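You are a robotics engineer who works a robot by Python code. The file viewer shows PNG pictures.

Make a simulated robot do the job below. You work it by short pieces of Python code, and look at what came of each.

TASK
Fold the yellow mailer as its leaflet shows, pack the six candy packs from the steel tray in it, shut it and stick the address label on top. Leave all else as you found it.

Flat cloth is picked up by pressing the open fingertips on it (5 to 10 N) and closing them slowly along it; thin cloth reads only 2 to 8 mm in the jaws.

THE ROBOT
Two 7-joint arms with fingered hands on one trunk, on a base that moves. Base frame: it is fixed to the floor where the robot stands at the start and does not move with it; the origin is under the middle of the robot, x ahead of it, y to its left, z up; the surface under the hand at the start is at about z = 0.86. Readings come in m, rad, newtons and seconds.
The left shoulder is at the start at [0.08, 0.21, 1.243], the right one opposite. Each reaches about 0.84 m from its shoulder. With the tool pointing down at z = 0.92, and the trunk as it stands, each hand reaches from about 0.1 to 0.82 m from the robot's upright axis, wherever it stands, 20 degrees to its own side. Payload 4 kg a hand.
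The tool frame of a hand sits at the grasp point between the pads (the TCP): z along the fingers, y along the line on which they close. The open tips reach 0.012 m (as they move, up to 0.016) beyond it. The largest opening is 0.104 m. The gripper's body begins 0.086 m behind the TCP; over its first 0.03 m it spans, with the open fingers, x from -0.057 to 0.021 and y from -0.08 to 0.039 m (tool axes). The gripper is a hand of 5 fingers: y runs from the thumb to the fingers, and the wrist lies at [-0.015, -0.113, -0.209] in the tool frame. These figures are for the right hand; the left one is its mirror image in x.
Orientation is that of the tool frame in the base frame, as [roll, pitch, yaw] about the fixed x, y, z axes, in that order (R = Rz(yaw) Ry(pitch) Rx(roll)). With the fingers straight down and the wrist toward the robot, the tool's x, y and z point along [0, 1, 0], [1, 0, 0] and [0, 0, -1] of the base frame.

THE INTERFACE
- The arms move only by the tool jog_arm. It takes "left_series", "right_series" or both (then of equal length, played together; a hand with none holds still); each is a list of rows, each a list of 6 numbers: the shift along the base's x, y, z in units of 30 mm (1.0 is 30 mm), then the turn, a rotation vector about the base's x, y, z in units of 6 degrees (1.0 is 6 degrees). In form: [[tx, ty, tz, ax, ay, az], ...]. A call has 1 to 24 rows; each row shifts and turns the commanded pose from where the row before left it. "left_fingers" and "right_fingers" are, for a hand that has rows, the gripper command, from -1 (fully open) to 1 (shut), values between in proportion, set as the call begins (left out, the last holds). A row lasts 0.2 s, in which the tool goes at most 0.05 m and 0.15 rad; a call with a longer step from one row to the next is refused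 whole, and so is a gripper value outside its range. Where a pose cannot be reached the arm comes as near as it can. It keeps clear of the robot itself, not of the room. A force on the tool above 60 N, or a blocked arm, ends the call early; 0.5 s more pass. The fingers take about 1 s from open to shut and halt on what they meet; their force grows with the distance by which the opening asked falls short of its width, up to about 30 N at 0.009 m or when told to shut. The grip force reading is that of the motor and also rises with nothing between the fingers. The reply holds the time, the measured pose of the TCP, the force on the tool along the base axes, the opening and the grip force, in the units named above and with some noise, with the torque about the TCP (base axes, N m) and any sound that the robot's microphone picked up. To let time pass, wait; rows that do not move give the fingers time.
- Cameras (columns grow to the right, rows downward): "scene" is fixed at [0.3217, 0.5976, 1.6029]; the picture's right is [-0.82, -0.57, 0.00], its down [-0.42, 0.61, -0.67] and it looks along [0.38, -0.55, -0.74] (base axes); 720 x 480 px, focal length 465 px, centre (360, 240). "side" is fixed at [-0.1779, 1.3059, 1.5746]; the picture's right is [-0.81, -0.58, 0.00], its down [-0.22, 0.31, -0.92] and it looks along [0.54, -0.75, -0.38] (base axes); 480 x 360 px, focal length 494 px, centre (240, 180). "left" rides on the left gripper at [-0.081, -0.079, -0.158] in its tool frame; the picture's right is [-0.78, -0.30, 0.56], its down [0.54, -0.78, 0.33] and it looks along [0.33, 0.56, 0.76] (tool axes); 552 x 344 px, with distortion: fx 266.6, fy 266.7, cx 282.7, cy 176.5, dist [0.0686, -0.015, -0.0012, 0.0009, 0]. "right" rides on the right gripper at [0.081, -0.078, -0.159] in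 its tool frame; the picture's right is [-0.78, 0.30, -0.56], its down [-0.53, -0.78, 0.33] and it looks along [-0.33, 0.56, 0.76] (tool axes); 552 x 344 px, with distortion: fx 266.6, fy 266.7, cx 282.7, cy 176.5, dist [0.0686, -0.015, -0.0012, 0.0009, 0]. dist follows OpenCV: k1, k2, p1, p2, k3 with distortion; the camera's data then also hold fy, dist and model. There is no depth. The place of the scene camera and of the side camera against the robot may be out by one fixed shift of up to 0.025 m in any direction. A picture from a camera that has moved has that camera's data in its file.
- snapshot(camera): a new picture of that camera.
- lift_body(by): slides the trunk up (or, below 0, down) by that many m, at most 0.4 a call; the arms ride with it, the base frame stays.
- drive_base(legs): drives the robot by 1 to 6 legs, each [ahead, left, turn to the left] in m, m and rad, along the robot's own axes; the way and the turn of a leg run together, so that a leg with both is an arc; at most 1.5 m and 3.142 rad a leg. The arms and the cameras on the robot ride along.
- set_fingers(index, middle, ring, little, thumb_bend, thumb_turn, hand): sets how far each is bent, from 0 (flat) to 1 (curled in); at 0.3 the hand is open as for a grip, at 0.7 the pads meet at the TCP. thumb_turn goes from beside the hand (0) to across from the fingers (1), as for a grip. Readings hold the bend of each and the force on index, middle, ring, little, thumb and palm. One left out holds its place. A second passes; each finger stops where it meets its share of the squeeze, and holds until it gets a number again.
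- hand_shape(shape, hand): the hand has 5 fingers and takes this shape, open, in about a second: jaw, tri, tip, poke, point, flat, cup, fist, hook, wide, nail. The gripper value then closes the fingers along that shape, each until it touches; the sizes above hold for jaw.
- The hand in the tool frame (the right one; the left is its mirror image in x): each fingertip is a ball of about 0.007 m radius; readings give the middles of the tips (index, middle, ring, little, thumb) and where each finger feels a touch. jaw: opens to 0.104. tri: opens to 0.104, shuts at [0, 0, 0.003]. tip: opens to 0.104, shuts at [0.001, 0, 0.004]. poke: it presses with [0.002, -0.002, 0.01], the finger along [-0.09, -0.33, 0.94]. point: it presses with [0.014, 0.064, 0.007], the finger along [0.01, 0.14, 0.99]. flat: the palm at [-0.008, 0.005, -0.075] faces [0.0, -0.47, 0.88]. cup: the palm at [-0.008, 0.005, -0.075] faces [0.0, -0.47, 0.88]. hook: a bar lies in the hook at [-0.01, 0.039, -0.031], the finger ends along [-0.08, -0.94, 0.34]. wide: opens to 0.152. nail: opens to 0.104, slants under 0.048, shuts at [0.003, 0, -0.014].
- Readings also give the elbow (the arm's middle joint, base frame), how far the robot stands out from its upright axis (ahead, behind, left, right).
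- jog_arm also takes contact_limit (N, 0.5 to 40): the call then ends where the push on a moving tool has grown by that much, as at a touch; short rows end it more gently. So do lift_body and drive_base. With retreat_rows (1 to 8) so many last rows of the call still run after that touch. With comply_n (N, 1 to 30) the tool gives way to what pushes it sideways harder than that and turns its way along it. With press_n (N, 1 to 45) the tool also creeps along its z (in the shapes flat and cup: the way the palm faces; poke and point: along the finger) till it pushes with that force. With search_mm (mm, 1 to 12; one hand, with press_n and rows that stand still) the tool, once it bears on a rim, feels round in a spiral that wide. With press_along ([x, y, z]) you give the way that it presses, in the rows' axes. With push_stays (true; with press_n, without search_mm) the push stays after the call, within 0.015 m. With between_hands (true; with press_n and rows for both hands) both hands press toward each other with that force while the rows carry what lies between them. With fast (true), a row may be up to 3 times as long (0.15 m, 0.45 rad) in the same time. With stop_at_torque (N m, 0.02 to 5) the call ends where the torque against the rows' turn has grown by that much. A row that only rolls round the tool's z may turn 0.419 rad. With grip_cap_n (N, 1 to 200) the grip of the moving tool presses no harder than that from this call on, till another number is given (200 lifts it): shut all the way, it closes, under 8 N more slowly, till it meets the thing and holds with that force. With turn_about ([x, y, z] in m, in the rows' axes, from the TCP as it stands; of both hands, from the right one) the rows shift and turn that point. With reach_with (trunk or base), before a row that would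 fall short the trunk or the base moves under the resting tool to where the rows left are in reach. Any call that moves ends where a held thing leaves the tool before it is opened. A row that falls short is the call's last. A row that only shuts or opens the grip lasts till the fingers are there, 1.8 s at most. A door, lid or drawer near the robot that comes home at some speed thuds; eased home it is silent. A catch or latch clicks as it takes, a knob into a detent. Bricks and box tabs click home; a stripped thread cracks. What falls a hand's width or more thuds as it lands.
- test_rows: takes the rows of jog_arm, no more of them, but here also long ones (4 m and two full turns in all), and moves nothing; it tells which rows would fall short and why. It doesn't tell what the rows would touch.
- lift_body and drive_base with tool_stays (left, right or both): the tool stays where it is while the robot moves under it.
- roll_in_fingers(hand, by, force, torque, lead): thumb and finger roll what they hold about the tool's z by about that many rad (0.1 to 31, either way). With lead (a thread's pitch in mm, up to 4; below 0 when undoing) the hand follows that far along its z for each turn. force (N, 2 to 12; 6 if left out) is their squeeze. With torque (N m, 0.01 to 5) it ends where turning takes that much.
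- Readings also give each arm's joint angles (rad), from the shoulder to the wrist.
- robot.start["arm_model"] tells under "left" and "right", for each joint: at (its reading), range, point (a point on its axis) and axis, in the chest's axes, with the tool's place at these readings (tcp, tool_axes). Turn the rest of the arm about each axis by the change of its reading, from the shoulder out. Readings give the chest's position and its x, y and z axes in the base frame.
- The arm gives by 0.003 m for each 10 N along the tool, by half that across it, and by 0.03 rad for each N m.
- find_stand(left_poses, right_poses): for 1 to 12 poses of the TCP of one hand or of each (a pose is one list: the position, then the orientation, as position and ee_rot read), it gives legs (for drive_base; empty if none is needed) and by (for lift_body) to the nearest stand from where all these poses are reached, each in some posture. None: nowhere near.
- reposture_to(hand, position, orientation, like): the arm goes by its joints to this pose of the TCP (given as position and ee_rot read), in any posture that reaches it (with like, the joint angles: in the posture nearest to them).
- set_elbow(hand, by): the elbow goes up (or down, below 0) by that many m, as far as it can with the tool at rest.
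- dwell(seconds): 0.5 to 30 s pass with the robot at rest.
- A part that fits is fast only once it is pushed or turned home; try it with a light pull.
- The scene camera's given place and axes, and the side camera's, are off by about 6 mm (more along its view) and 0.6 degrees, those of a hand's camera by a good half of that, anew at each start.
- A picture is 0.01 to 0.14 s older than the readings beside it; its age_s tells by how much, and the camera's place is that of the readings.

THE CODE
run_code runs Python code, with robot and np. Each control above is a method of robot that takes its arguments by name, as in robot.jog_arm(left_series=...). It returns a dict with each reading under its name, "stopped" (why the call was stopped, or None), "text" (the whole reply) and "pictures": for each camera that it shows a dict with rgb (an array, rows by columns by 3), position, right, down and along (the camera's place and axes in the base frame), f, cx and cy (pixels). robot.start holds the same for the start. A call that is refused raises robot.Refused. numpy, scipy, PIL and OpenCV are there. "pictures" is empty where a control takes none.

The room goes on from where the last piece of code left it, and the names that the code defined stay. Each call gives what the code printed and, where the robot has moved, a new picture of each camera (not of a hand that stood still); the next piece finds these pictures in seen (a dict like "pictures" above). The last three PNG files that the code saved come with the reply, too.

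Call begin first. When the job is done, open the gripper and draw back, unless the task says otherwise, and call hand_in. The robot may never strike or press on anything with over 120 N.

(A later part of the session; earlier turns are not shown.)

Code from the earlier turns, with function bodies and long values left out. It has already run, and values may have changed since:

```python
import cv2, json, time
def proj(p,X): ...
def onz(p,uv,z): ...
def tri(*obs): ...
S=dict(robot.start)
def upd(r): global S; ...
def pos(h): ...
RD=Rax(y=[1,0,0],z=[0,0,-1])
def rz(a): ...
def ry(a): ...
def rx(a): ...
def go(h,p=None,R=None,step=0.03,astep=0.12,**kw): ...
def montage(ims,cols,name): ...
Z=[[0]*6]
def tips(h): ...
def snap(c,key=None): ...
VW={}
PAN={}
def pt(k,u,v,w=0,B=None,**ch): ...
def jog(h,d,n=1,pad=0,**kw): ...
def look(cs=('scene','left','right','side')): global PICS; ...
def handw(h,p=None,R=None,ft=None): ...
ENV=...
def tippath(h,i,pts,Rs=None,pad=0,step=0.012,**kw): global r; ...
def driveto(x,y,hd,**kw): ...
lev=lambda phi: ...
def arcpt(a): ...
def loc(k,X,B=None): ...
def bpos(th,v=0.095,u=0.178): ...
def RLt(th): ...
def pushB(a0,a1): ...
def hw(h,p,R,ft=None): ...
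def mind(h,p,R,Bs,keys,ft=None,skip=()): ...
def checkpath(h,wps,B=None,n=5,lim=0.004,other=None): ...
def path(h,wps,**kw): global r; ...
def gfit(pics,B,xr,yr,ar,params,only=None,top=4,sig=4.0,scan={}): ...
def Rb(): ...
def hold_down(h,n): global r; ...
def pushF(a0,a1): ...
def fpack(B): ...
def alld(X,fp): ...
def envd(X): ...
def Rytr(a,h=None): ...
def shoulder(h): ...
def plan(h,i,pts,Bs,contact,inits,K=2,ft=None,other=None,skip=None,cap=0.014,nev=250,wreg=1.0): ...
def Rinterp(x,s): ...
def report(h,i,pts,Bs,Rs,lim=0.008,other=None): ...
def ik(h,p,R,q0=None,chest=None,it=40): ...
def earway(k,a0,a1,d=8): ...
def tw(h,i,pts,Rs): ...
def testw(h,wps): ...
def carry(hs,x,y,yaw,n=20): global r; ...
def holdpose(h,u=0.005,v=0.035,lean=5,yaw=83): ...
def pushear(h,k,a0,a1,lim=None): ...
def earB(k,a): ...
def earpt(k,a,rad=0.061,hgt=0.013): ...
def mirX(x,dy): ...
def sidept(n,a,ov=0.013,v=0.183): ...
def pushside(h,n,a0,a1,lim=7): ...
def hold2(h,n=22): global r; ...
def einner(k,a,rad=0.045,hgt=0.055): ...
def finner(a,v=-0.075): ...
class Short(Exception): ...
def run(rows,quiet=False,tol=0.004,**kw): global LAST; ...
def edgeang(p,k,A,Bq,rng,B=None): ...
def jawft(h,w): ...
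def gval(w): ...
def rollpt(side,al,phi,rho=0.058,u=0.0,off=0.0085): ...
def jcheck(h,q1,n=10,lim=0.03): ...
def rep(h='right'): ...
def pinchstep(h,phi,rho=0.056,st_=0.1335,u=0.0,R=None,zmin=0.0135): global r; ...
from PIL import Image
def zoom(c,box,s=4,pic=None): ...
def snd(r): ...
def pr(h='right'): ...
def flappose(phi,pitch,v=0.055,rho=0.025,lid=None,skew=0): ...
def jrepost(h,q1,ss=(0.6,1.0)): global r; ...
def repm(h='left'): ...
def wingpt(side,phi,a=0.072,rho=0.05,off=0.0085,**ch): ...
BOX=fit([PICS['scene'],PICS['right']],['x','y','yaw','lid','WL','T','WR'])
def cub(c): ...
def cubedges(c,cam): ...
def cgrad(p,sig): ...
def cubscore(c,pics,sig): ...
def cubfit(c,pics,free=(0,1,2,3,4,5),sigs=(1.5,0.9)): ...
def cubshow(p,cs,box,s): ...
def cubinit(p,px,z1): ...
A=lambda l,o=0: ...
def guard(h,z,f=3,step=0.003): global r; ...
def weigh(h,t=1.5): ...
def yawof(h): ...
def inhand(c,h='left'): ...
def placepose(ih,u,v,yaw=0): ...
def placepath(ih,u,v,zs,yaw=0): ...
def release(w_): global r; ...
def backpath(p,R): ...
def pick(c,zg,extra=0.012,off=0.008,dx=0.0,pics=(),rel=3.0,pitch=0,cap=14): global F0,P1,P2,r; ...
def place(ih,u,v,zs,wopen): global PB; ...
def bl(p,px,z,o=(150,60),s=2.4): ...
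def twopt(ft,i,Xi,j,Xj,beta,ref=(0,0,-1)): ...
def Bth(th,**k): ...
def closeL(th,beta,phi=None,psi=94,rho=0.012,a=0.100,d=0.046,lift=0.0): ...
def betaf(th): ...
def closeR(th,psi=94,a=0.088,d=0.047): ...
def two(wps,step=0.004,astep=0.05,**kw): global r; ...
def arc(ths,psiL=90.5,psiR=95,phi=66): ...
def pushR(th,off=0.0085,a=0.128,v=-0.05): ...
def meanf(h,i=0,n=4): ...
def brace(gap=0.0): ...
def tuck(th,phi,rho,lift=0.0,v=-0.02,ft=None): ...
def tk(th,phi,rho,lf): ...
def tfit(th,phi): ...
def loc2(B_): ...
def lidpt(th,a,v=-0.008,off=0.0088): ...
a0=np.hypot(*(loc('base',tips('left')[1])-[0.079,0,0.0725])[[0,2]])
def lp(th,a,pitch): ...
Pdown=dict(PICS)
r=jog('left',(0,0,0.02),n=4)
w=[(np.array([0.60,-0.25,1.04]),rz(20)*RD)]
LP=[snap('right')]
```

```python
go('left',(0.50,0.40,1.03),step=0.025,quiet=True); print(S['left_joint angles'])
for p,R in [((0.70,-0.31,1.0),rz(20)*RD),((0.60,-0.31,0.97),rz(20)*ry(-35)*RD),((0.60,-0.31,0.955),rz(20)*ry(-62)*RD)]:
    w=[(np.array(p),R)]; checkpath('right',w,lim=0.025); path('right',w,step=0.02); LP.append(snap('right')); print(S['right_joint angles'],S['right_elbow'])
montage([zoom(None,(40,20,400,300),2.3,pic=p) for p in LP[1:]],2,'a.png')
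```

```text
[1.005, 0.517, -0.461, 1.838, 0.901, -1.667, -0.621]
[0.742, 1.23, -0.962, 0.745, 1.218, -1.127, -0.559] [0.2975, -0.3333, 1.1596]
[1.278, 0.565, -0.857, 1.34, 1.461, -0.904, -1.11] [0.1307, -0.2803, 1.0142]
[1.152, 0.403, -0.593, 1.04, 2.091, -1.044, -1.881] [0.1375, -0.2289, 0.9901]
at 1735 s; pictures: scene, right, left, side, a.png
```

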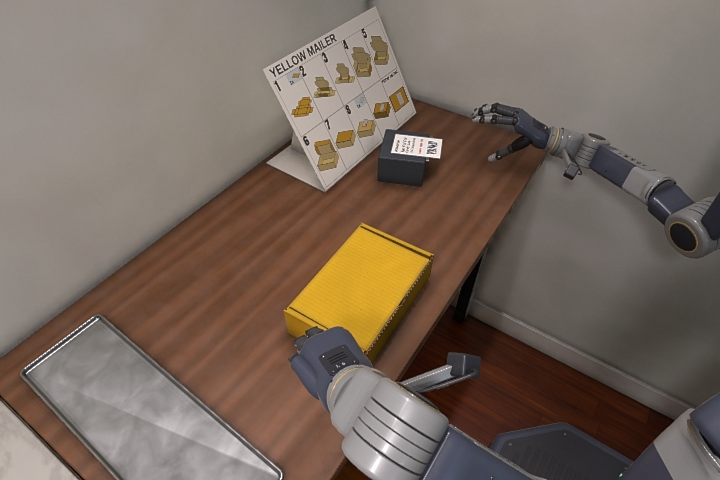

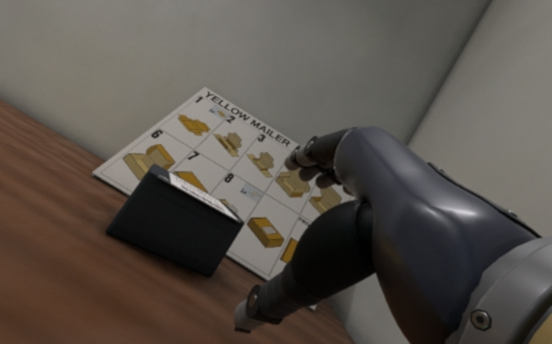

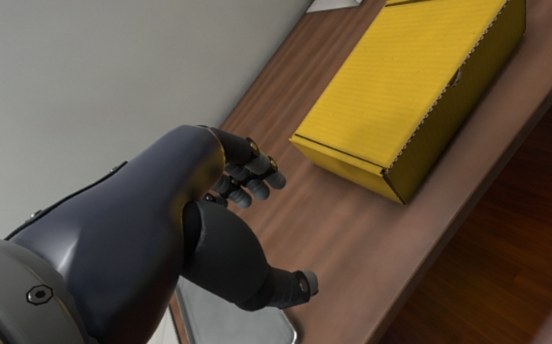

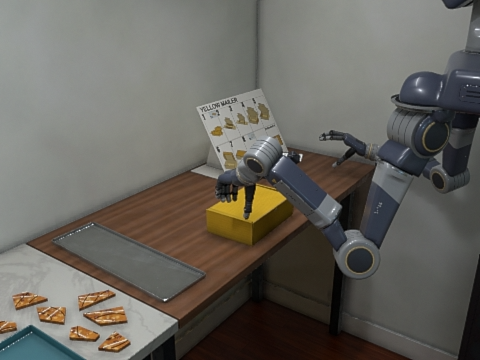

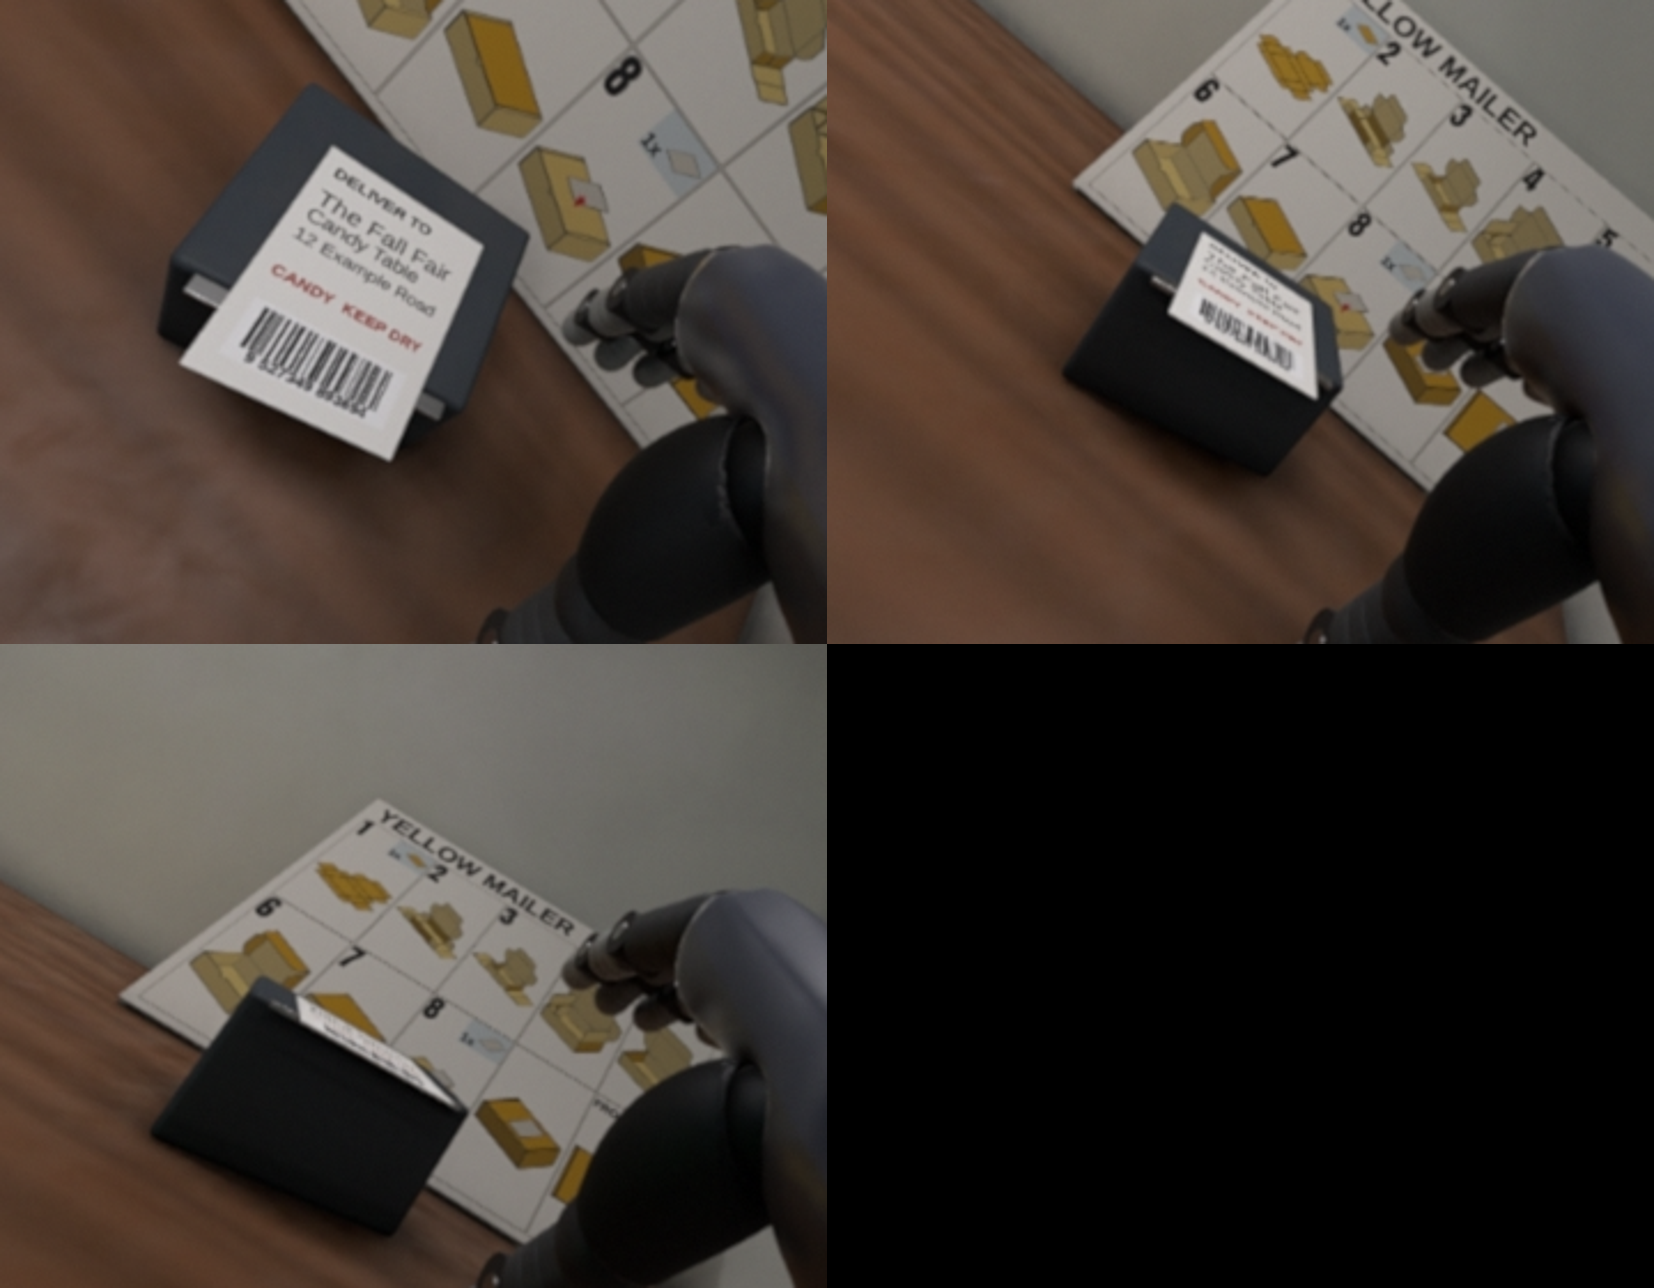

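```python
q=lambda x,y:np.array([x/2.3+40,y/2.3+20]); q0=lambda x,y:np.array([x/2.5,y/2.5])
LC={}
LC['BL']=tri((LP[1],q(332,146)),(LP[2],q(375,231)),(LP[0],q0(652,288)))
LC['FL']=tri((LP[1],q(179,361)),(LP[2],q(341,314)),(LP[0],q0(580,458)))
LC['FR']=tri((LP[1],q(389,461)),(LP[2],q(488,400)),(LP[0],q0(713,531)))
LC['barL']=tri((LP[1],q(183,291)),(LP[2],q(322,281)),(LP[0],q0(572,408)))
LC['barR']=tri((LP[1],q(438,419)),(LP[2],q(504,392)),(LP[0],q0(738,501)))
for k,v in LC.items(): print(k,v[0].round(4),v[1])
for z in (0.930,0.934): print(z,[onz(LP[1],q(*u),z).round(4) for u in [(332,146),(483,246),(389,461),(179,361)]])
FL,FR,BL=LC['FL'][0],LC['FR'][0],LC['BL'][0]; print('W',np.linalg.norm(FL-FR),'L',np.linalg.norm(BL-FL),'yaw',np.degrees(np.arctan2(*(BL-FL)[1::-1])),np.degrees(np.arctan2(*(FL-FR)[1::-1]))-90)
w=[(np.array([0.62,-0.33,1.02]),rz(10)*ry(-30)*RD),(np.array([0.76,-0.40,1.02]),rz(5)*ry(-30)*RD)]; checkpath('right',w,lim=0.04); testw('right',w)
```

```text
BL [ 0.7646 -0.1634  0.9362] [0.0005, 0.0011, 0.0013]
FL [ 0.6628 -0.2081  0.9336] [0.0009, 0.0003, 0.0009]
FR [ 0.6924 -0.278   0.934 ] [0.0007, 0.0007, 0.0013]
barL [ 0.6793 -0.1878  0.9314] [0.001, 0.0005, 0.0012]
barR [ 0.7211 -0.2796  0.9299] [0.0013, 0.0005, 0.0008]
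0.93 [array([ 0.7696, -0.1602,  0.93  ]), array([ 0.8007, -0.2312,  0.93  ]), array([ 0.694 , -0.2776,  0.93  ]), array([ 0.664 , -0.2063,  0.93  ])]
0.934 [array([ 0.7667, -0.162 ,  0.934 ]), array([ 0.7971, -0.2317,  0.934 ]), array([ 0.6923, -0.2773,  0.934 ]), array([ 0.6629, -0.2073,  0.934 ])]
W 0.07589438618232881 L 0.11115346212764733 yaw 23.745602921830976 22.909552229183802
   right 1 1.0 leaf/mD:39
every row is in reach
at 1737 s; pictures: scene, side
```

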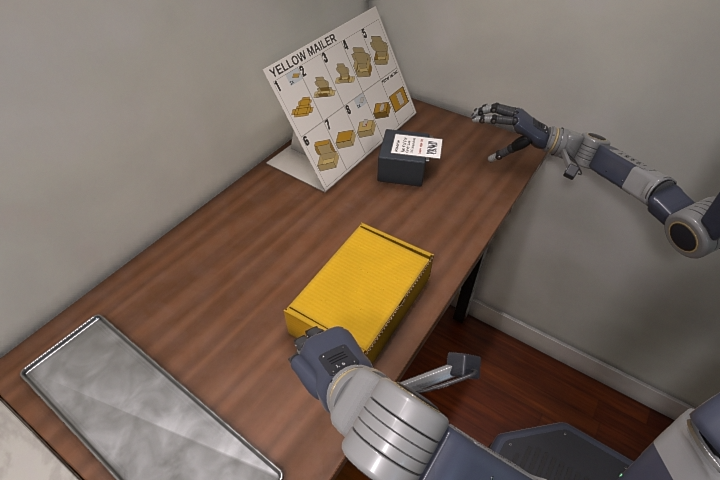

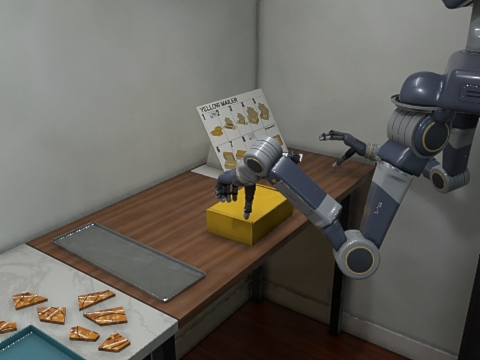

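```python
print(pos('right'),pos('left'))
print(ENV)
```

```text
[ 0.5973 -0.3091  0.9564] [0.5001 0.4006 1.0269]
{'table': ((0.476, -0.5, 0.83), (1.06, 1.3, 0.86)), 'tray': ((0.52, 0.487, 0.86), (1.01, 0.645, 0.875)), 'packs': ((0.54, 0.5, 0.86), (0.99, 0.62, 0.897)), 'disp': ((0.73, -0.27, 0.86), (0.84, -0.133, 0.936)), 'leaf': ((0.86, -0.46, 0.86), (1.06, -0.025, 1.15)), 'wall': ((1.06, -1, 0), (2, 2, 2)), 'dispB': ((0.68, -0.29, 0.86), (0.74, -0.153, 0.936)), 'label': ((0.658, -0.29, 0.92), (0.7, -0.19, 0.938))}
at 1737 s; pictures: none, as the robot has not moved
```

```python
look()
for c in PICS: print(c, PICS[c]['rgb'].shape)
Image.fromarray(PICS['scene']['rgb']).resize((1440,960),Image.BICUBIC).save('scene2.png')
Image.fromarray(PICS['right']['rgb']).resize((1380,860),Image.BICUBIC).save('right2.png')
Image.fromarray(PICS['side']['rgb']).resize((1200,900),Image.BICUBIC).save('side2.png')
print(list(VW.keys()))
```

```text
scene (480, 720, 3)
left (344, 552, 3)
right (344, 552, 3)
side (360, 480, 3)
[]
at 1740 s; pictures: scene2.png, right2.png, side2.png
```

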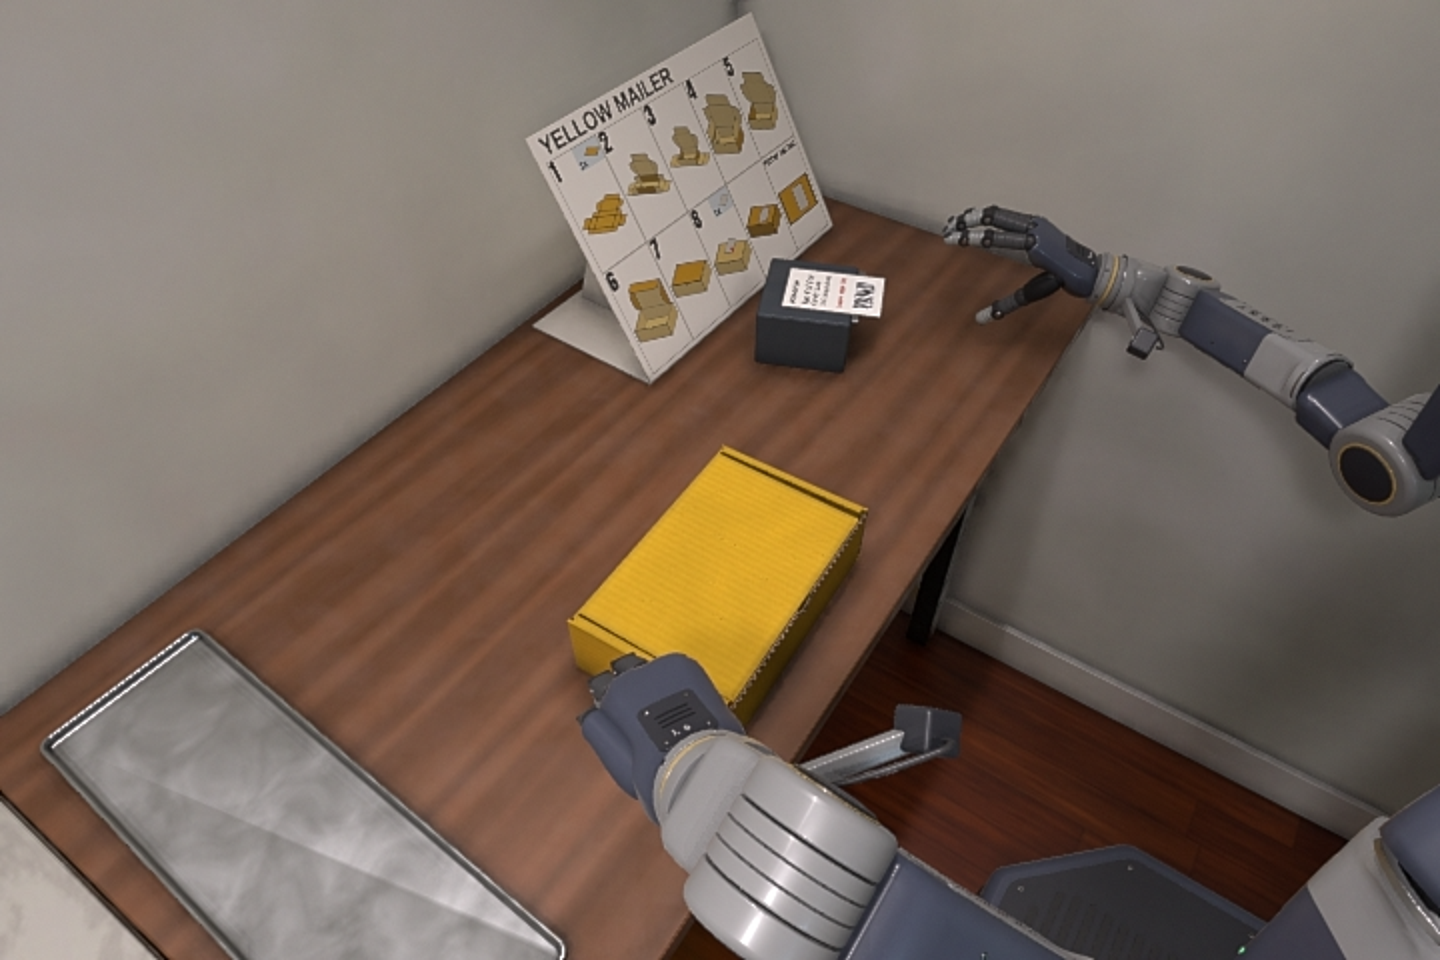

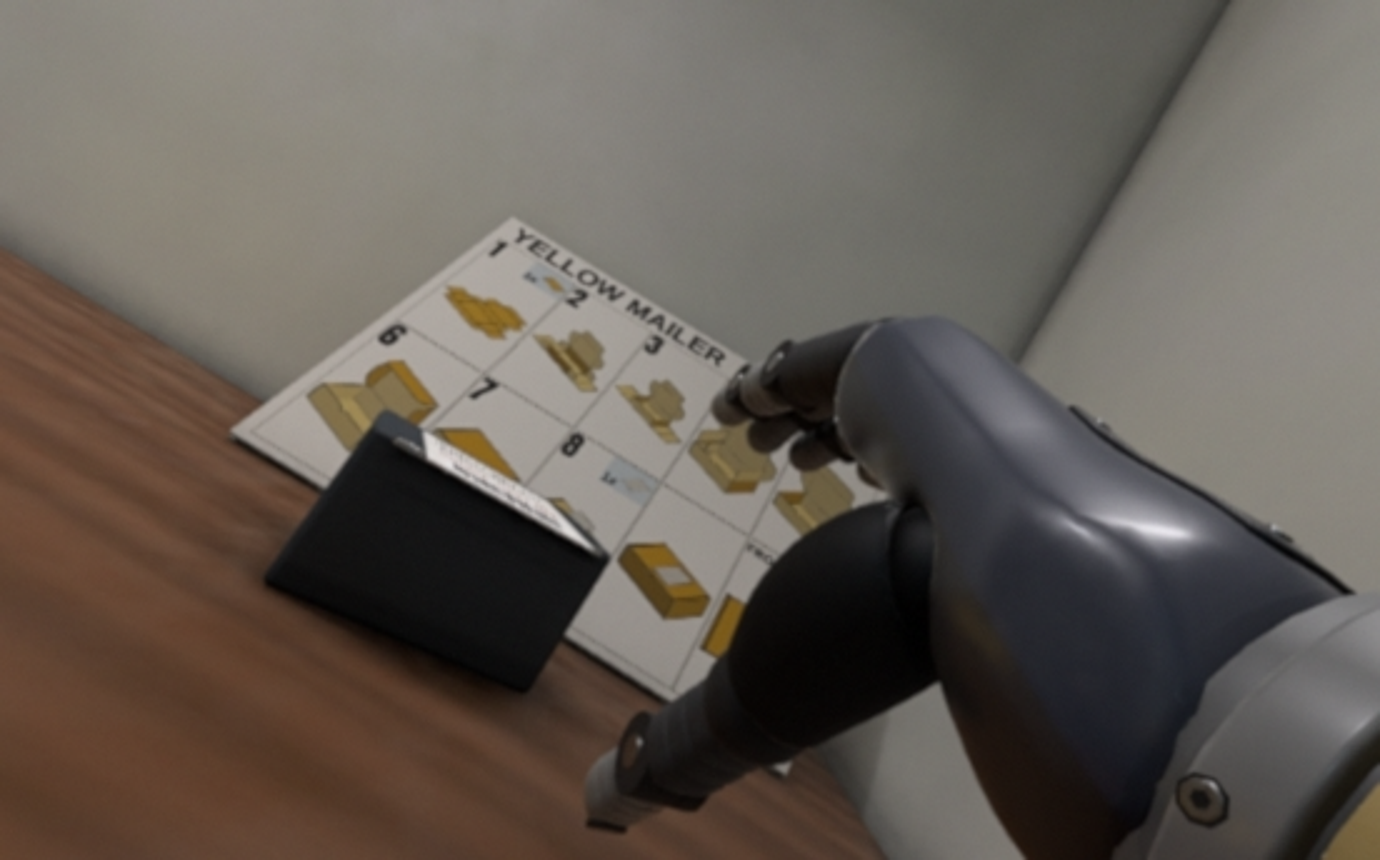

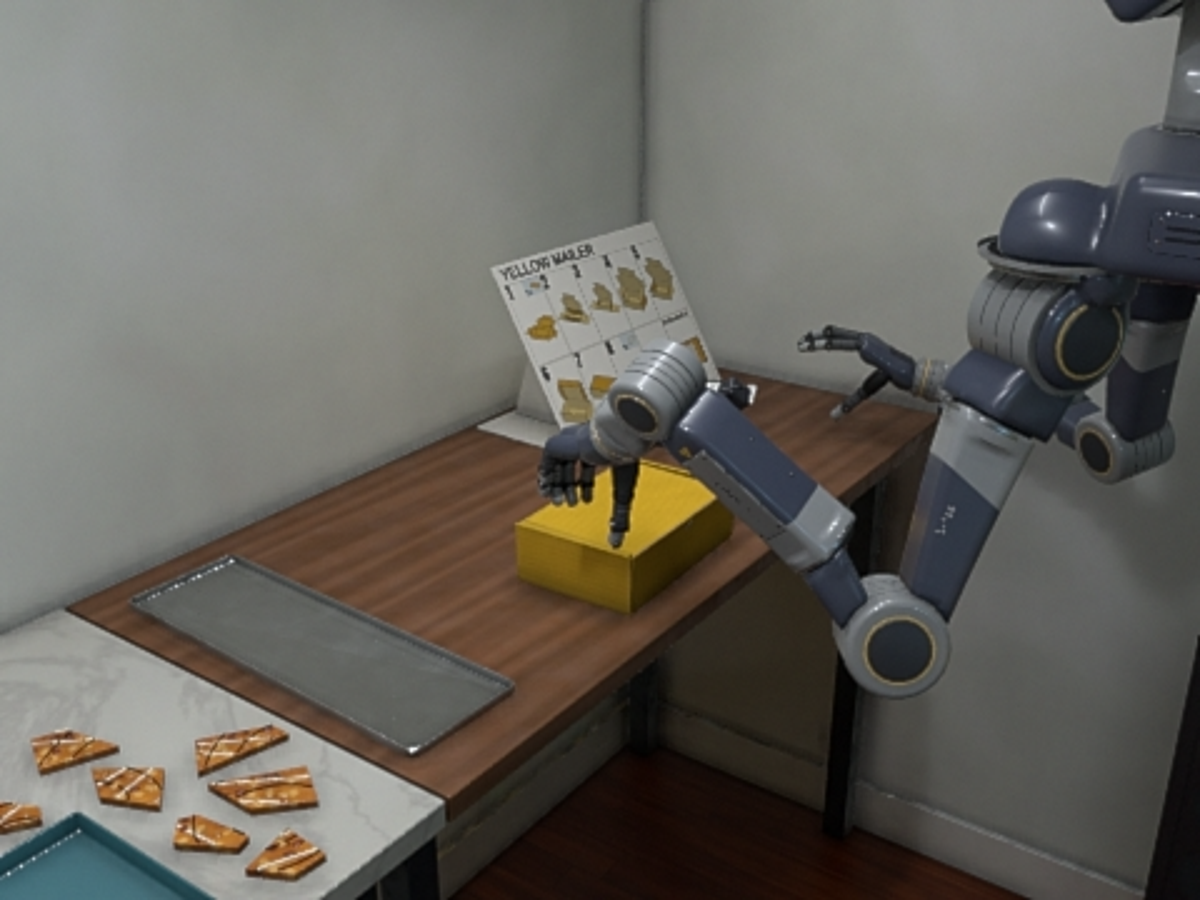

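```python
print(S['right_elbow'] if 'right_elbow' in S else [k for k in S])
w=[((0.62,-0.33,1.02),rz(10)*ry(-30)*RD),((0.74,-0.39,1.02),rz(5)*ry(-30)*RD)]
checkpath('right',w,lim=0.03)
q=None
for p_,R_ in w:
    q,err,pts=ik('right',np.array(p_),R_,q); print(np.round(q,2),err,np.round(pts[3],3),np.round(pts[5],3))
    X,rad,nm=handw('right',p_,R_); print((X[:,1]-rad).min())
print(S['right_joints'] if 'right_joints' in S else list(S.keys()))
```

```text
[0.1375, -0.2289, 0.9901]
[ 1.23  0.71 -0.89  1.44  1.15 -0.84 -0.61] 2.007704818176254e-05 [ 0.151 -0.31   1.037] [ 0.423 -0.38   1.144]
-0.43191171271076656
[ 0.86  1.03 -0.77  0.78  1.36 -0.64 -0.8 ] 6.946523960199093e-06 [ 0.256 -0.329  1.107] [ 0.539 -0.423  1.144]
-0.47457983245399105
['stopped', 'text', 't', 'left_position', 'left_ee_rot', 'left_ft_force', 'left_moment', 'left_gripper_width', 'left_grasp_force', 'left_shape', 'left_bend', 'left_finger forces', 'left_fingertips', 'left_joint angles', 'left_elbow', 'right_position', 'right_ee_rot', 'right_ft_force', 'right_moment', 'right_gripper_width', 'right_grasp_force', 'right_shape', 'right_bend', 'right_finger forces', 'right_fingertips', 'right_joint angles', 'right_elbow', 'trunk travel left (down, up)', 'robot x, y, heading', 'stands out', 'chest position', 'chest axes', 'pictures', 'arm_model', "right joints allow a turn about the tool's z of", "left joints allow a turn about the tool's z of", 'left_mean force', 'right_mean force', 'right_touch', 'stopped in row 8 (right hand)', 'stopped in row 7 (right hand)', 'left hand out of reach, approached as far as the arm can', 'stopped in row 9 (left hand)', 'left_still pressing with', 'left_touch', 'stopped in row 6 (right hand)', 'stopped in row 13 (left hand)', 'stopped in row 7 (left hand)', 'stopped in row 9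 (right hand)', 'stopped in row 10 (left hand)', 'stopped in row 6 (left hand)', 'stopped in row 8 (left hand)', 'stopped in row 5 (left hand)', 'stopped in row 3 (left hand)', 'stopped in row 11 (left hand)', 'stopped in row 2 (right hand)', 'heard', 'right_still pressing with', 'stopped in row 4 (left hand)', 'stopped in row 2 (left hand)']
at 1740 s; pictures: none, as the robot has not moved
```

```python
def campos(h,p,R):
    sg=1 if h=='right' else -1
    return np.array(p)+R.apply([0.081*sg,-0.078,-0.159]), R.apply([-0.33*sg,0.56,0.76])
def occl(h,p,R,T,ft=None):
    X,rad,nm=handw(h,p,R,ft); c,a=campos(h,p,R); m=np.array([n not in('cam','bracket') for n in nm]); X=X[m]; rad=rad[m]
    d=T-c; L=np.linalg.norm(d); d/=L; s=np.clip((X-c)@d,0,L); return (np.linalg.norm(X-c-s[:,None]*d,axis=1)-rad).min(), L, np.degrees(np.arccos(d@a))
T=np.array([0.885,-0.405,0.91]); res=[]
for x in (0.70,0.73,0.76,0.79):
  for y in (-0.36,-0.38,-0.40,-0.42):
    for z in (0.92,0.96,1.0):
      for yw in (-30,-20,-10,0):
        for pt_ in (10,25,40,55):
            R_=rz(yw)*ry(-pt_)*RD; p_=np.array((x,y,z)); o,L,an=occl('right',p_,R_,T)
            if o<0.03 or an>33: continue
            X,rad,nm=handw('right',p_,R_)
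            if (X[:,1]-rad).min()<-0.455 or (envd(X)-rad).min()<0.03: continue
            wr=p_+R_.apply([-0.015,-0.113,-0.209])
            res.append((round(L,3),x,y,z,yw,pt_,round(o,3),round(an),round(np.linalg.norm(wr-shoulder('right')),3)))
for r_ in sorted(res)[:25]: print(r_)
print(T, proj(PICS['scene'],T)*2)
```

```text
code186:6: RuntimeWarning: invalid value encountered in arccos
  d=T-c; L=np.linalg.norm(d); d/=L; s=np.clip((X-c)@d,0,L); return (np.linalg.norm(X-c-s[:,None]*d,axis=1)-rad).min(), L, np.degrees(np.arccos(d@a))
(np.float64(0.275), 0.76, -0.38, 0.92, -30, 10, np.float64(0.037), 14, np.float64(0.578))
(np.float64(0.295), 0.73, -0.38, 0.92, -30, 10, np.float64(0.048), 19, np.float64(0.551))
(np.float64(0.299), 0.76, -0.38, 0.96, -30, 10, np.float64(0.038), 12, np.float64(0.568))
(np.float64(0.305), 0.73, -0.38, 0.92, -20, 10, np.float64(0.035), 16, np.float64(0.553))
(np.float64(0.306), 0.73, -0.36, 0.92, -30, 10, np.float64(0.04), 17, np.float64(0.545))
(np.float64(0.307), 0.76, -0.4, 0.96, -20, 55, np.float64(0.046), 19, np.float64(0.554))
(np.float64(0.307), 0.76, -0.38, 0.96, -30, 25, np.float64(0.045), 12, np.float64(0.539))
(np.float64(0.31), 0.76, -0.4, 1.0, -30, 55, np.float64(0.055), 28, np.float64(0.533))
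(np.float64(0.31), 0.76, -0.38, 0.96, -30, 40, np.float64(0.046), 15, np.float64(0.532))
(np.float64(0.315), 0.76, -0.4, 0.96, -10, 55, np.float64(0.038), 17, np.float64(0.564))
(np.float64(0.315), 0.76, -0.38, 0.96, -20, 25, np.float64(0.033), 8, np.float64(0.539))
(np.float64(0.317), 0.7, -0.38, 0.92, -30, 10, np.float64(0.054), 23, np.float64(0.525))
(np.float64(0.317), 0.76, -0.4, 0.96, -10, 40, np.float64(0.038), 12, np.float64(0.549))
(np.float64(0.317), 0.76, -0.38, 0.96, -20, 55, np.float64(0.039), 17, np.float64(0.547))
(np.float64(0.318), 0.73, -0.38, 0.96, -30, 10, np.float64(0.048), 16, np.float64(0.541))
(np.float64(0.318), 0.76, -0.36, 0.96, -30, 25, np.float64(0.035), 9, np.float64(0.533))
(np.float64(0.319), 0.76, -0.38, 0.96, -20, 40, np.float64(0.039), 12, np.float64(0.532))
(np.float64(0.32), 0.76, -0.4, 1.0, -20, 55, np.float64(0.048), 25, np.float64(0.535))
(np.float64(0.321), 0.73, -0.4, 0.96, -30, 55, np.float64(0.055), 23, np.float64(0.529))
(np.float64(0.321), 0.76, -0.38, 1.0, -30, 55, np.float64(0.049), 25, np.float64(0.528))
(np.float64(0.322), 0.76, -0.36, 0.96, -30, 40, np.float64(0.041), 12, np.float64(0.526))
(np.float64(0.323), 0.76, -0.38, 0.96, -10, 55, np.float64(0.031), 16, np.float64(0.556))
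(np.float64(0.325), 0.76, -0.38, 0.96, -10, 40, np.float64(0.032), 10, np.float64(0.54))
(np.float64(0.327), 0.7, -0.36, 0.92, -30, 10, np.float64(0.047), 21, np.float64(0.518))
(np.float64(0.327), 0.73, -0.38, 0.96, -20, 10, np.float64(0.034), 12, np.float64(0.542))
[ 0.885 -0.405  0.91 ] [[800.89952848 203.13533296]]
at 1740 s; pictures: none, as the robot has not moved
```

```python
w=[((0.62,-0.33,1.01),rz(-5)*ry(-40)*RD),((0.73,-0.385,1.01),rz(-30)*ry(-25)*RD),((0.745,-0.385,0.965),rz(-30)*ry(-20)*RD)]
checkpath('right',w,lim=0.025); testw('right',w)
r=path('right',w); print(r['stopped'],pos('right'),S['right_joint angles'])
robot.dwell(seconds=0.5)
LFP=[snap('right') for i in range(4)]
Image.fromarray(LFP[0]['rgb']).resize((1380,860),Image.BICUBIC).save('right2.png')
```

```text
every row is in reach
None [ 0.7475 -0.3845  0.9631] [0.559, 0.901, -0.497, 0.845, -0.023, -0.742, 0.49]
at 1747 s; pictures: scene, right, side, right2.png
```

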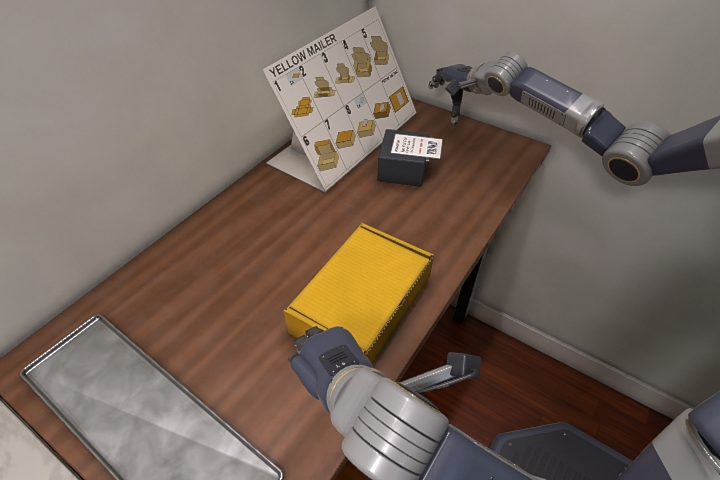

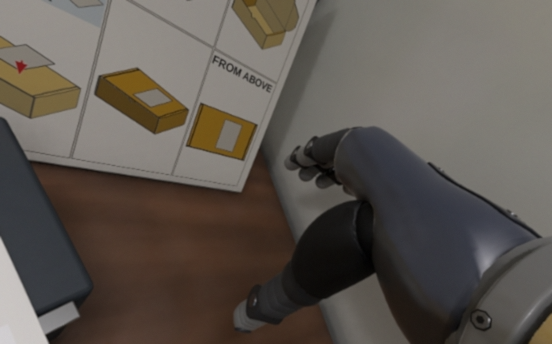

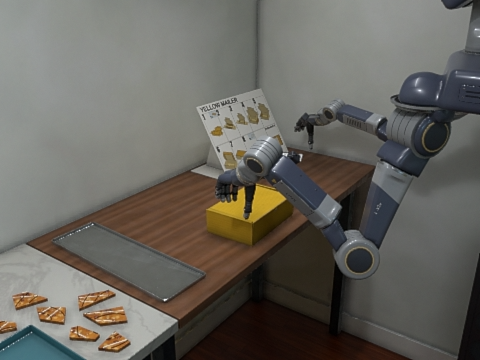

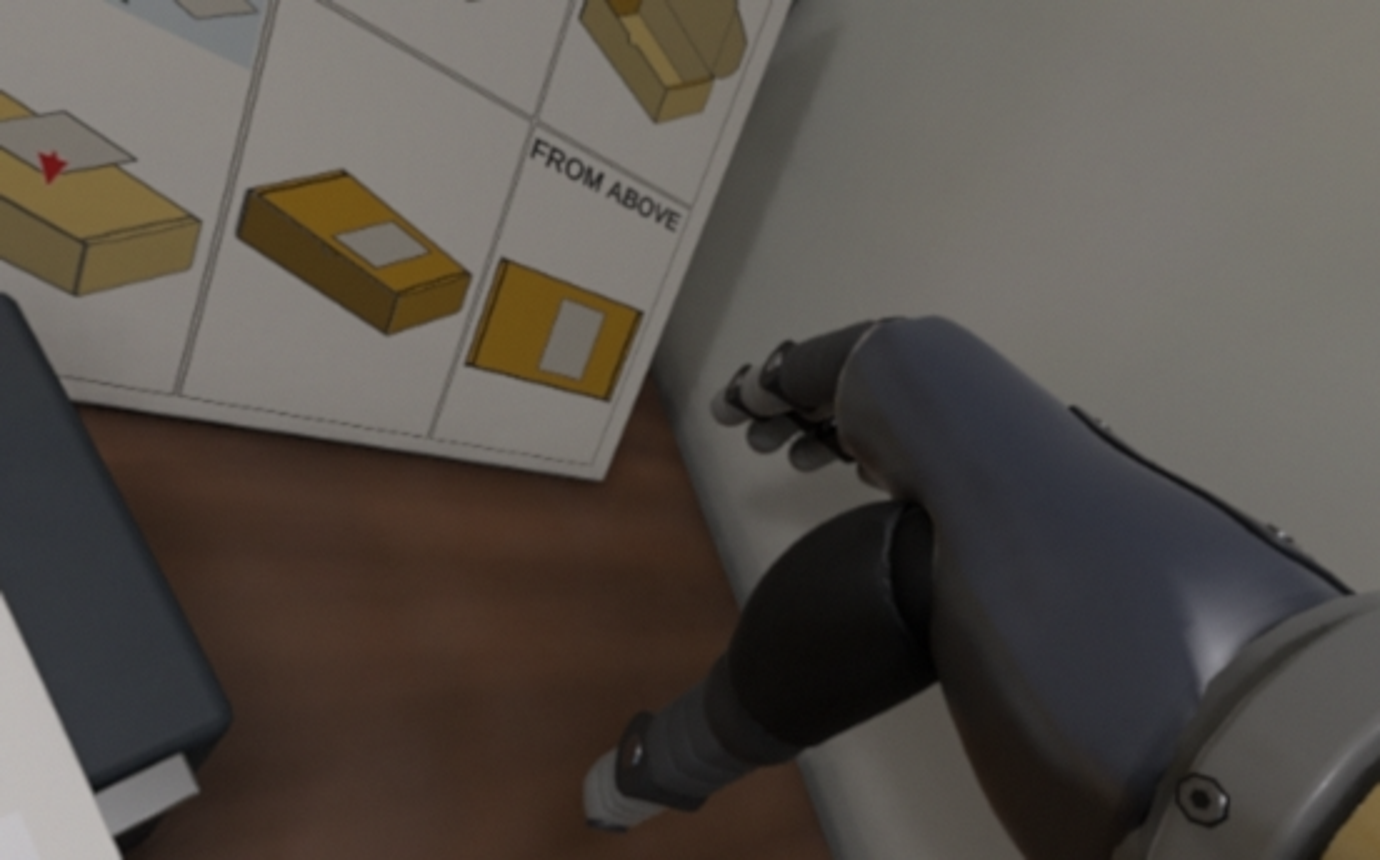

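```python
avg=np.mean([p_['rgb'].astype(float) for p_ in LFP],0)
pic=dict(LFP[0]); pic['rgb']=np.clip(avg*1.5,0,255).astype(np.uint8)
zoom(None,(175,90,275,175),12,pic=pic).save('a.png')
zoom(None,(85,55,200,145),10,pic=pic).save('b.png')
```

```text
at 1747 s; pictures: a.png, b.png
```

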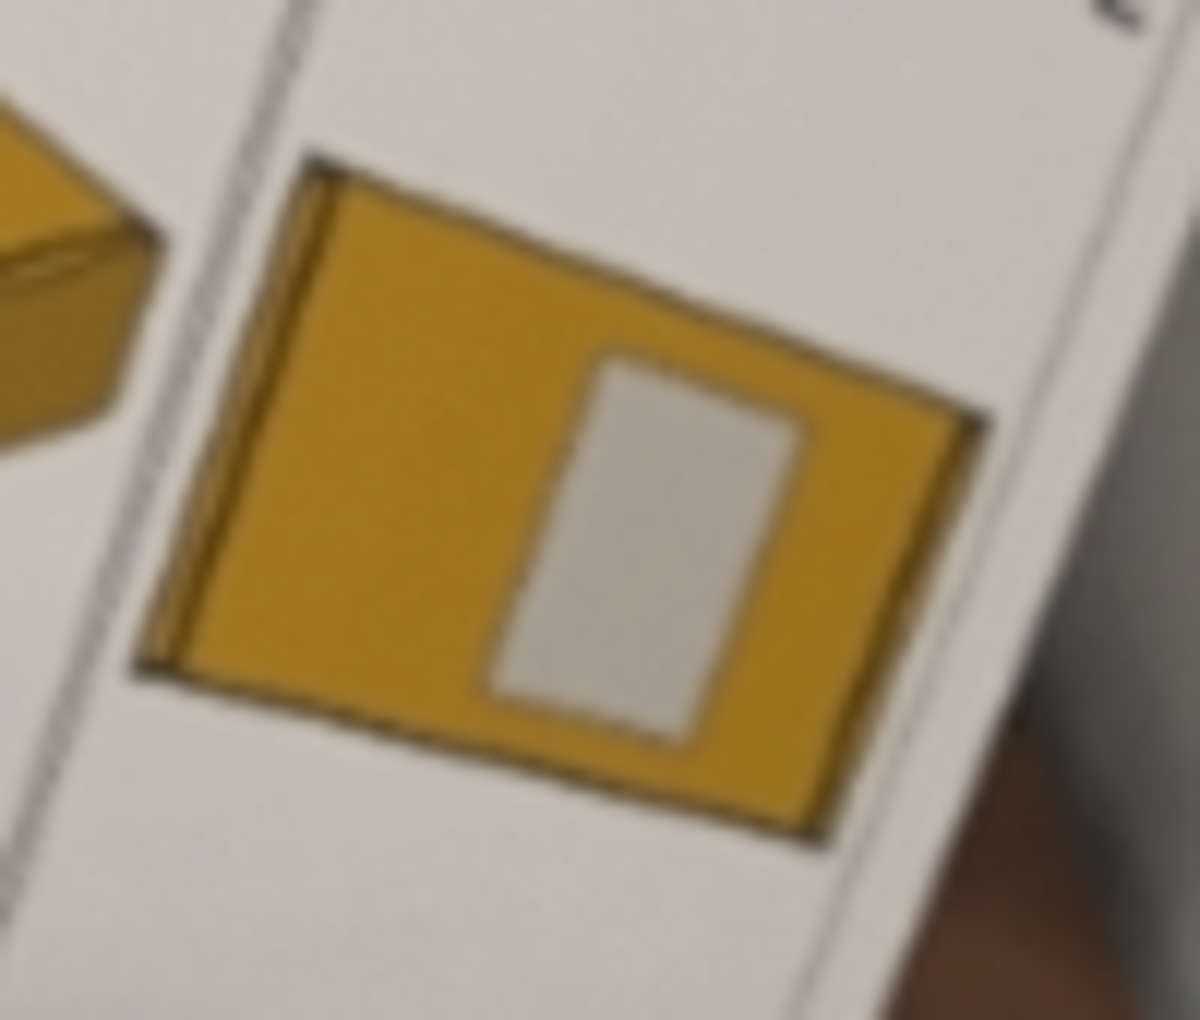

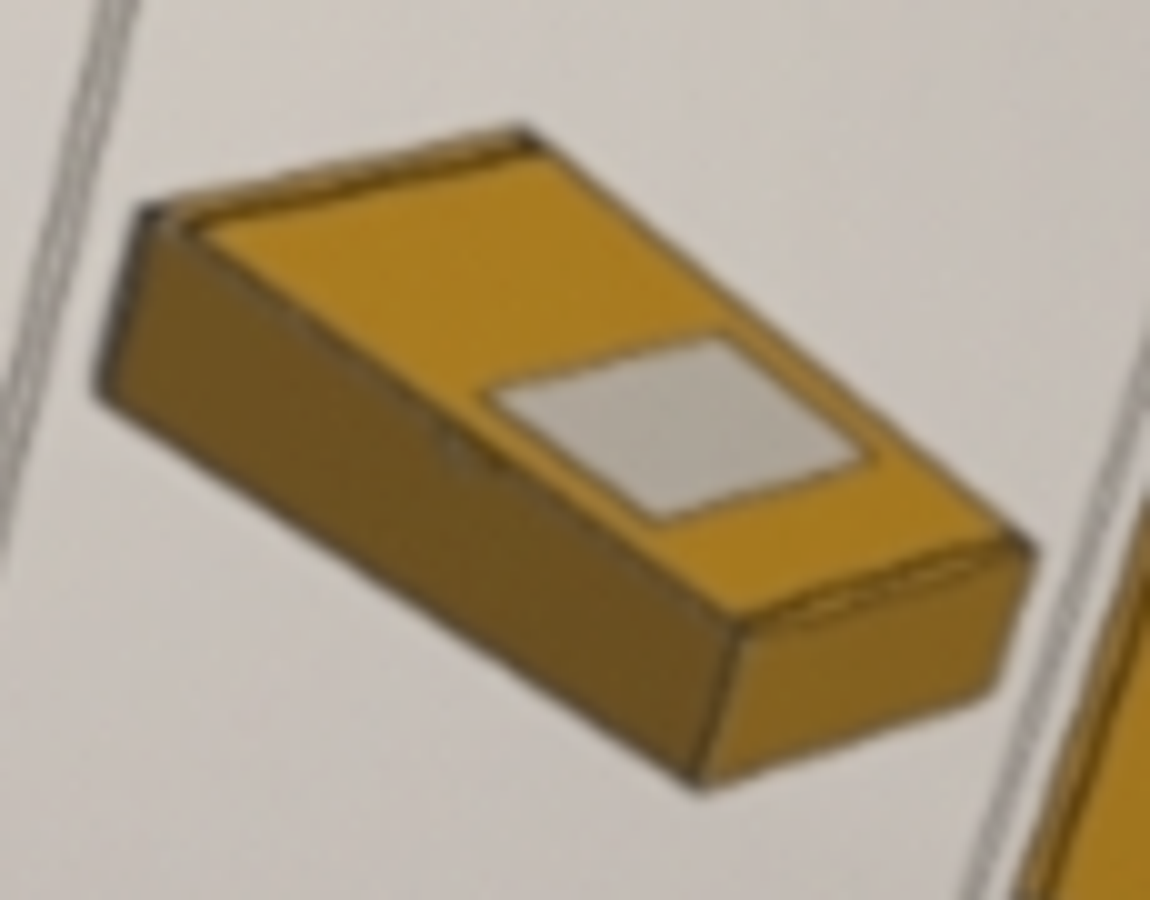

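```python
def und(p,uv):
    uv=np.array(uv,float).reshape(-1,1,2); K=np.array([[p['f'],0,p['cx']],[0,p.get('fy',p['f']),p['cy']],[0,0,1]])
    return cv2.undistortPoints(uv,K,np.array(p['dist'])).reshape(-1,2)
o_=np.array([175,90])-0.5
bx=np.array([(312,157),(988,420),(824,846),(137,670)])/12+o_
lb=np.array([(606,346),(810,421),(690,752),(482,694)])/12+o_
W_=0.1235; U0,U1=0.0785,-0.0785
H=cv2.getPerspectiveTransform(und(pic,bx).astype(np.float32),np.array([(U0,W_),(U0,-W_),(U1,-W_),(U1,W_)],np.float32))
L_=cv2.perspectiveTransform(und(pic,lb).reshape(-1,1,2),H).reshape(-1,2); print(L_.round(4),L_.mean(0))
o_=np.array([85,55])-0.5
bx=np.array([(522,128),(1038,550),(738,628),(145,208)])/10+o_
lb=np.array([(724,329),(876,459),(657,526),(481,392)])/10+o_
H=cv2.getPerspectiveTransform(und(pic,bx).astype(np.float32),np.array([(U0,W_),(U0,-W_),(U1,-W_),(U1,W_)],np.float32))
L_=cv2.perspectiveTransform(und(pic,lb).reshape(-1,1,2),H).reshape(-1,2); print(L_.round(4),L_.mean(0))
print(PAN.keys())
```

```text
[[ 0.0574  0.0184]
 [ 0.0575 -0.0587]
 [-0.0588 -0.0601]
 [-0.0584  0.0178]] [-0.00057162 -0.02062168]
[[ 0.0624  0.0216]
 [ 0.0588 -0.056 ]
 [-0.0559 -0.0621]
 [-0.0527  0.0189]] [ 0.00318258 -0.01940535]
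dict_keys(['base', 'F', 'B', 'lid', 'T', 'eFL', 'eBL', 'SL', 'GL', 'IL', 'WL', 'eFR', 'eBR', 'SR', 'GR', 'IR', 'WR'])
at 1747 s; pictures: none, as the robot has not moved
```

```python
w=[((0.72,-0.38,1.01),rz(-25)*ry(-25)*RD),((0.62,-0.32,1.01),rz(0)*ry(-45)*RD),((0.60,-0.28,0.99),rz(23.3)*ry(-60)*RD)]
checkpath('right',w,lim=0.02); testw('right',w)
r=path('right',w); print(r['stopped'],pos('right'),S['right_joint angles'])
upd(robot.hand_shape(shape='tri',hand='right')); print(np.round(S['right_fingertips'],4).tolist(),S['right_bend'])
TRI={}
for g in (0.2,0.6,0.85,1.0):
    r=upd(robot.jog_arm(right_series=Z*4,right_fingers=g,grip_cap_n=10)); TRI[g]=np.array(S['right_fingertips'])
    print(g,S['right_gripper_width'],np.round(S['right_fingertips'],4).tolist(),S['right_bend'],S['right_finger forces'],S['right_grasp_force'])
look()
montage([zoom('right',(200,110,420,290),4),zoom('scene',(400,90,560,210),6)],2,'m.png')
```

```text
every row is in reach
None [ 0.5986 -0.2816  0.9905] [1.255, 0.417, -0.768, 1.215, 2.039, -0.972, -1.712]
[[0.0087, 0.0576, 0.0018], [-0.0096, 0.0587, 0.0035], [-0.0245, -0.0064, -0.0522], [-0.037, -0.0093, -0.0568], [-0.0005, -0.0597, 0.0022]] [0.31, 0.3, 0.93, 0.93, 0.33, 0.97]
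0.2 0.0426 [[0.0078, 0.0279, 0.0039], [-0.009, 0.0284, 0.0037], [-0.0251, -0.0066, -0.0558], [-0.0369, -0.0079, -0.0614], [0.0004, -0.0288, 0.0042]] [0.54, 0.54, 0.95, 0.96, 0.54, 1.0] [0.1, 0.1, 0.0, 0.0, 0.0, 0.0] 0.0
0.6 0.02 [[0.0093, 0.0175, 0.0041], [-0.0088, 0.0176, 0.003], [-0.0242, -0.0062, -0.0549], [-0.036, -0.0077, -0.0615], [-0.0005, -0.018, 0.0034]] [0.62, 0.62, 0.95, 0.96, 0.63, 1.0] [0.0, 0.0, 0.0, 0.0, 0.0, 0.1] 0.1
0.85 0.0088 [[0.0084, 0.0112, 0.0042], [-0.0086, 0.011, 0.0041], [-0.0242, -0.0062, -0.0549], [-0.036, -0.0077, -0.0615], [0.0005, -0.0119, 0.0033]] [0.66, 0.67, 0.95, 0.96, 0.66, 1.0] [0.0, 0.0, 0.0, 0.0, 0.0, 0.0] 0.0
1.0 0.0 [[0.0083, 0.0034, 0.0036], [-0.0077, 0.0022, 0.0044], [-0.0241, -0.0067, -0.0611], [-0.0358, -0.0082, -0.0669], [0.0001, -0.0043, 0.0021]] [0.71, 0.71, 0.99, 1.0, 0.7, 1.0] [0.0, 0.0, 0.0, 0.1, 0.0, 0.1] 9.8
at 1760 s; pictures: scene, right, side, m.png
```

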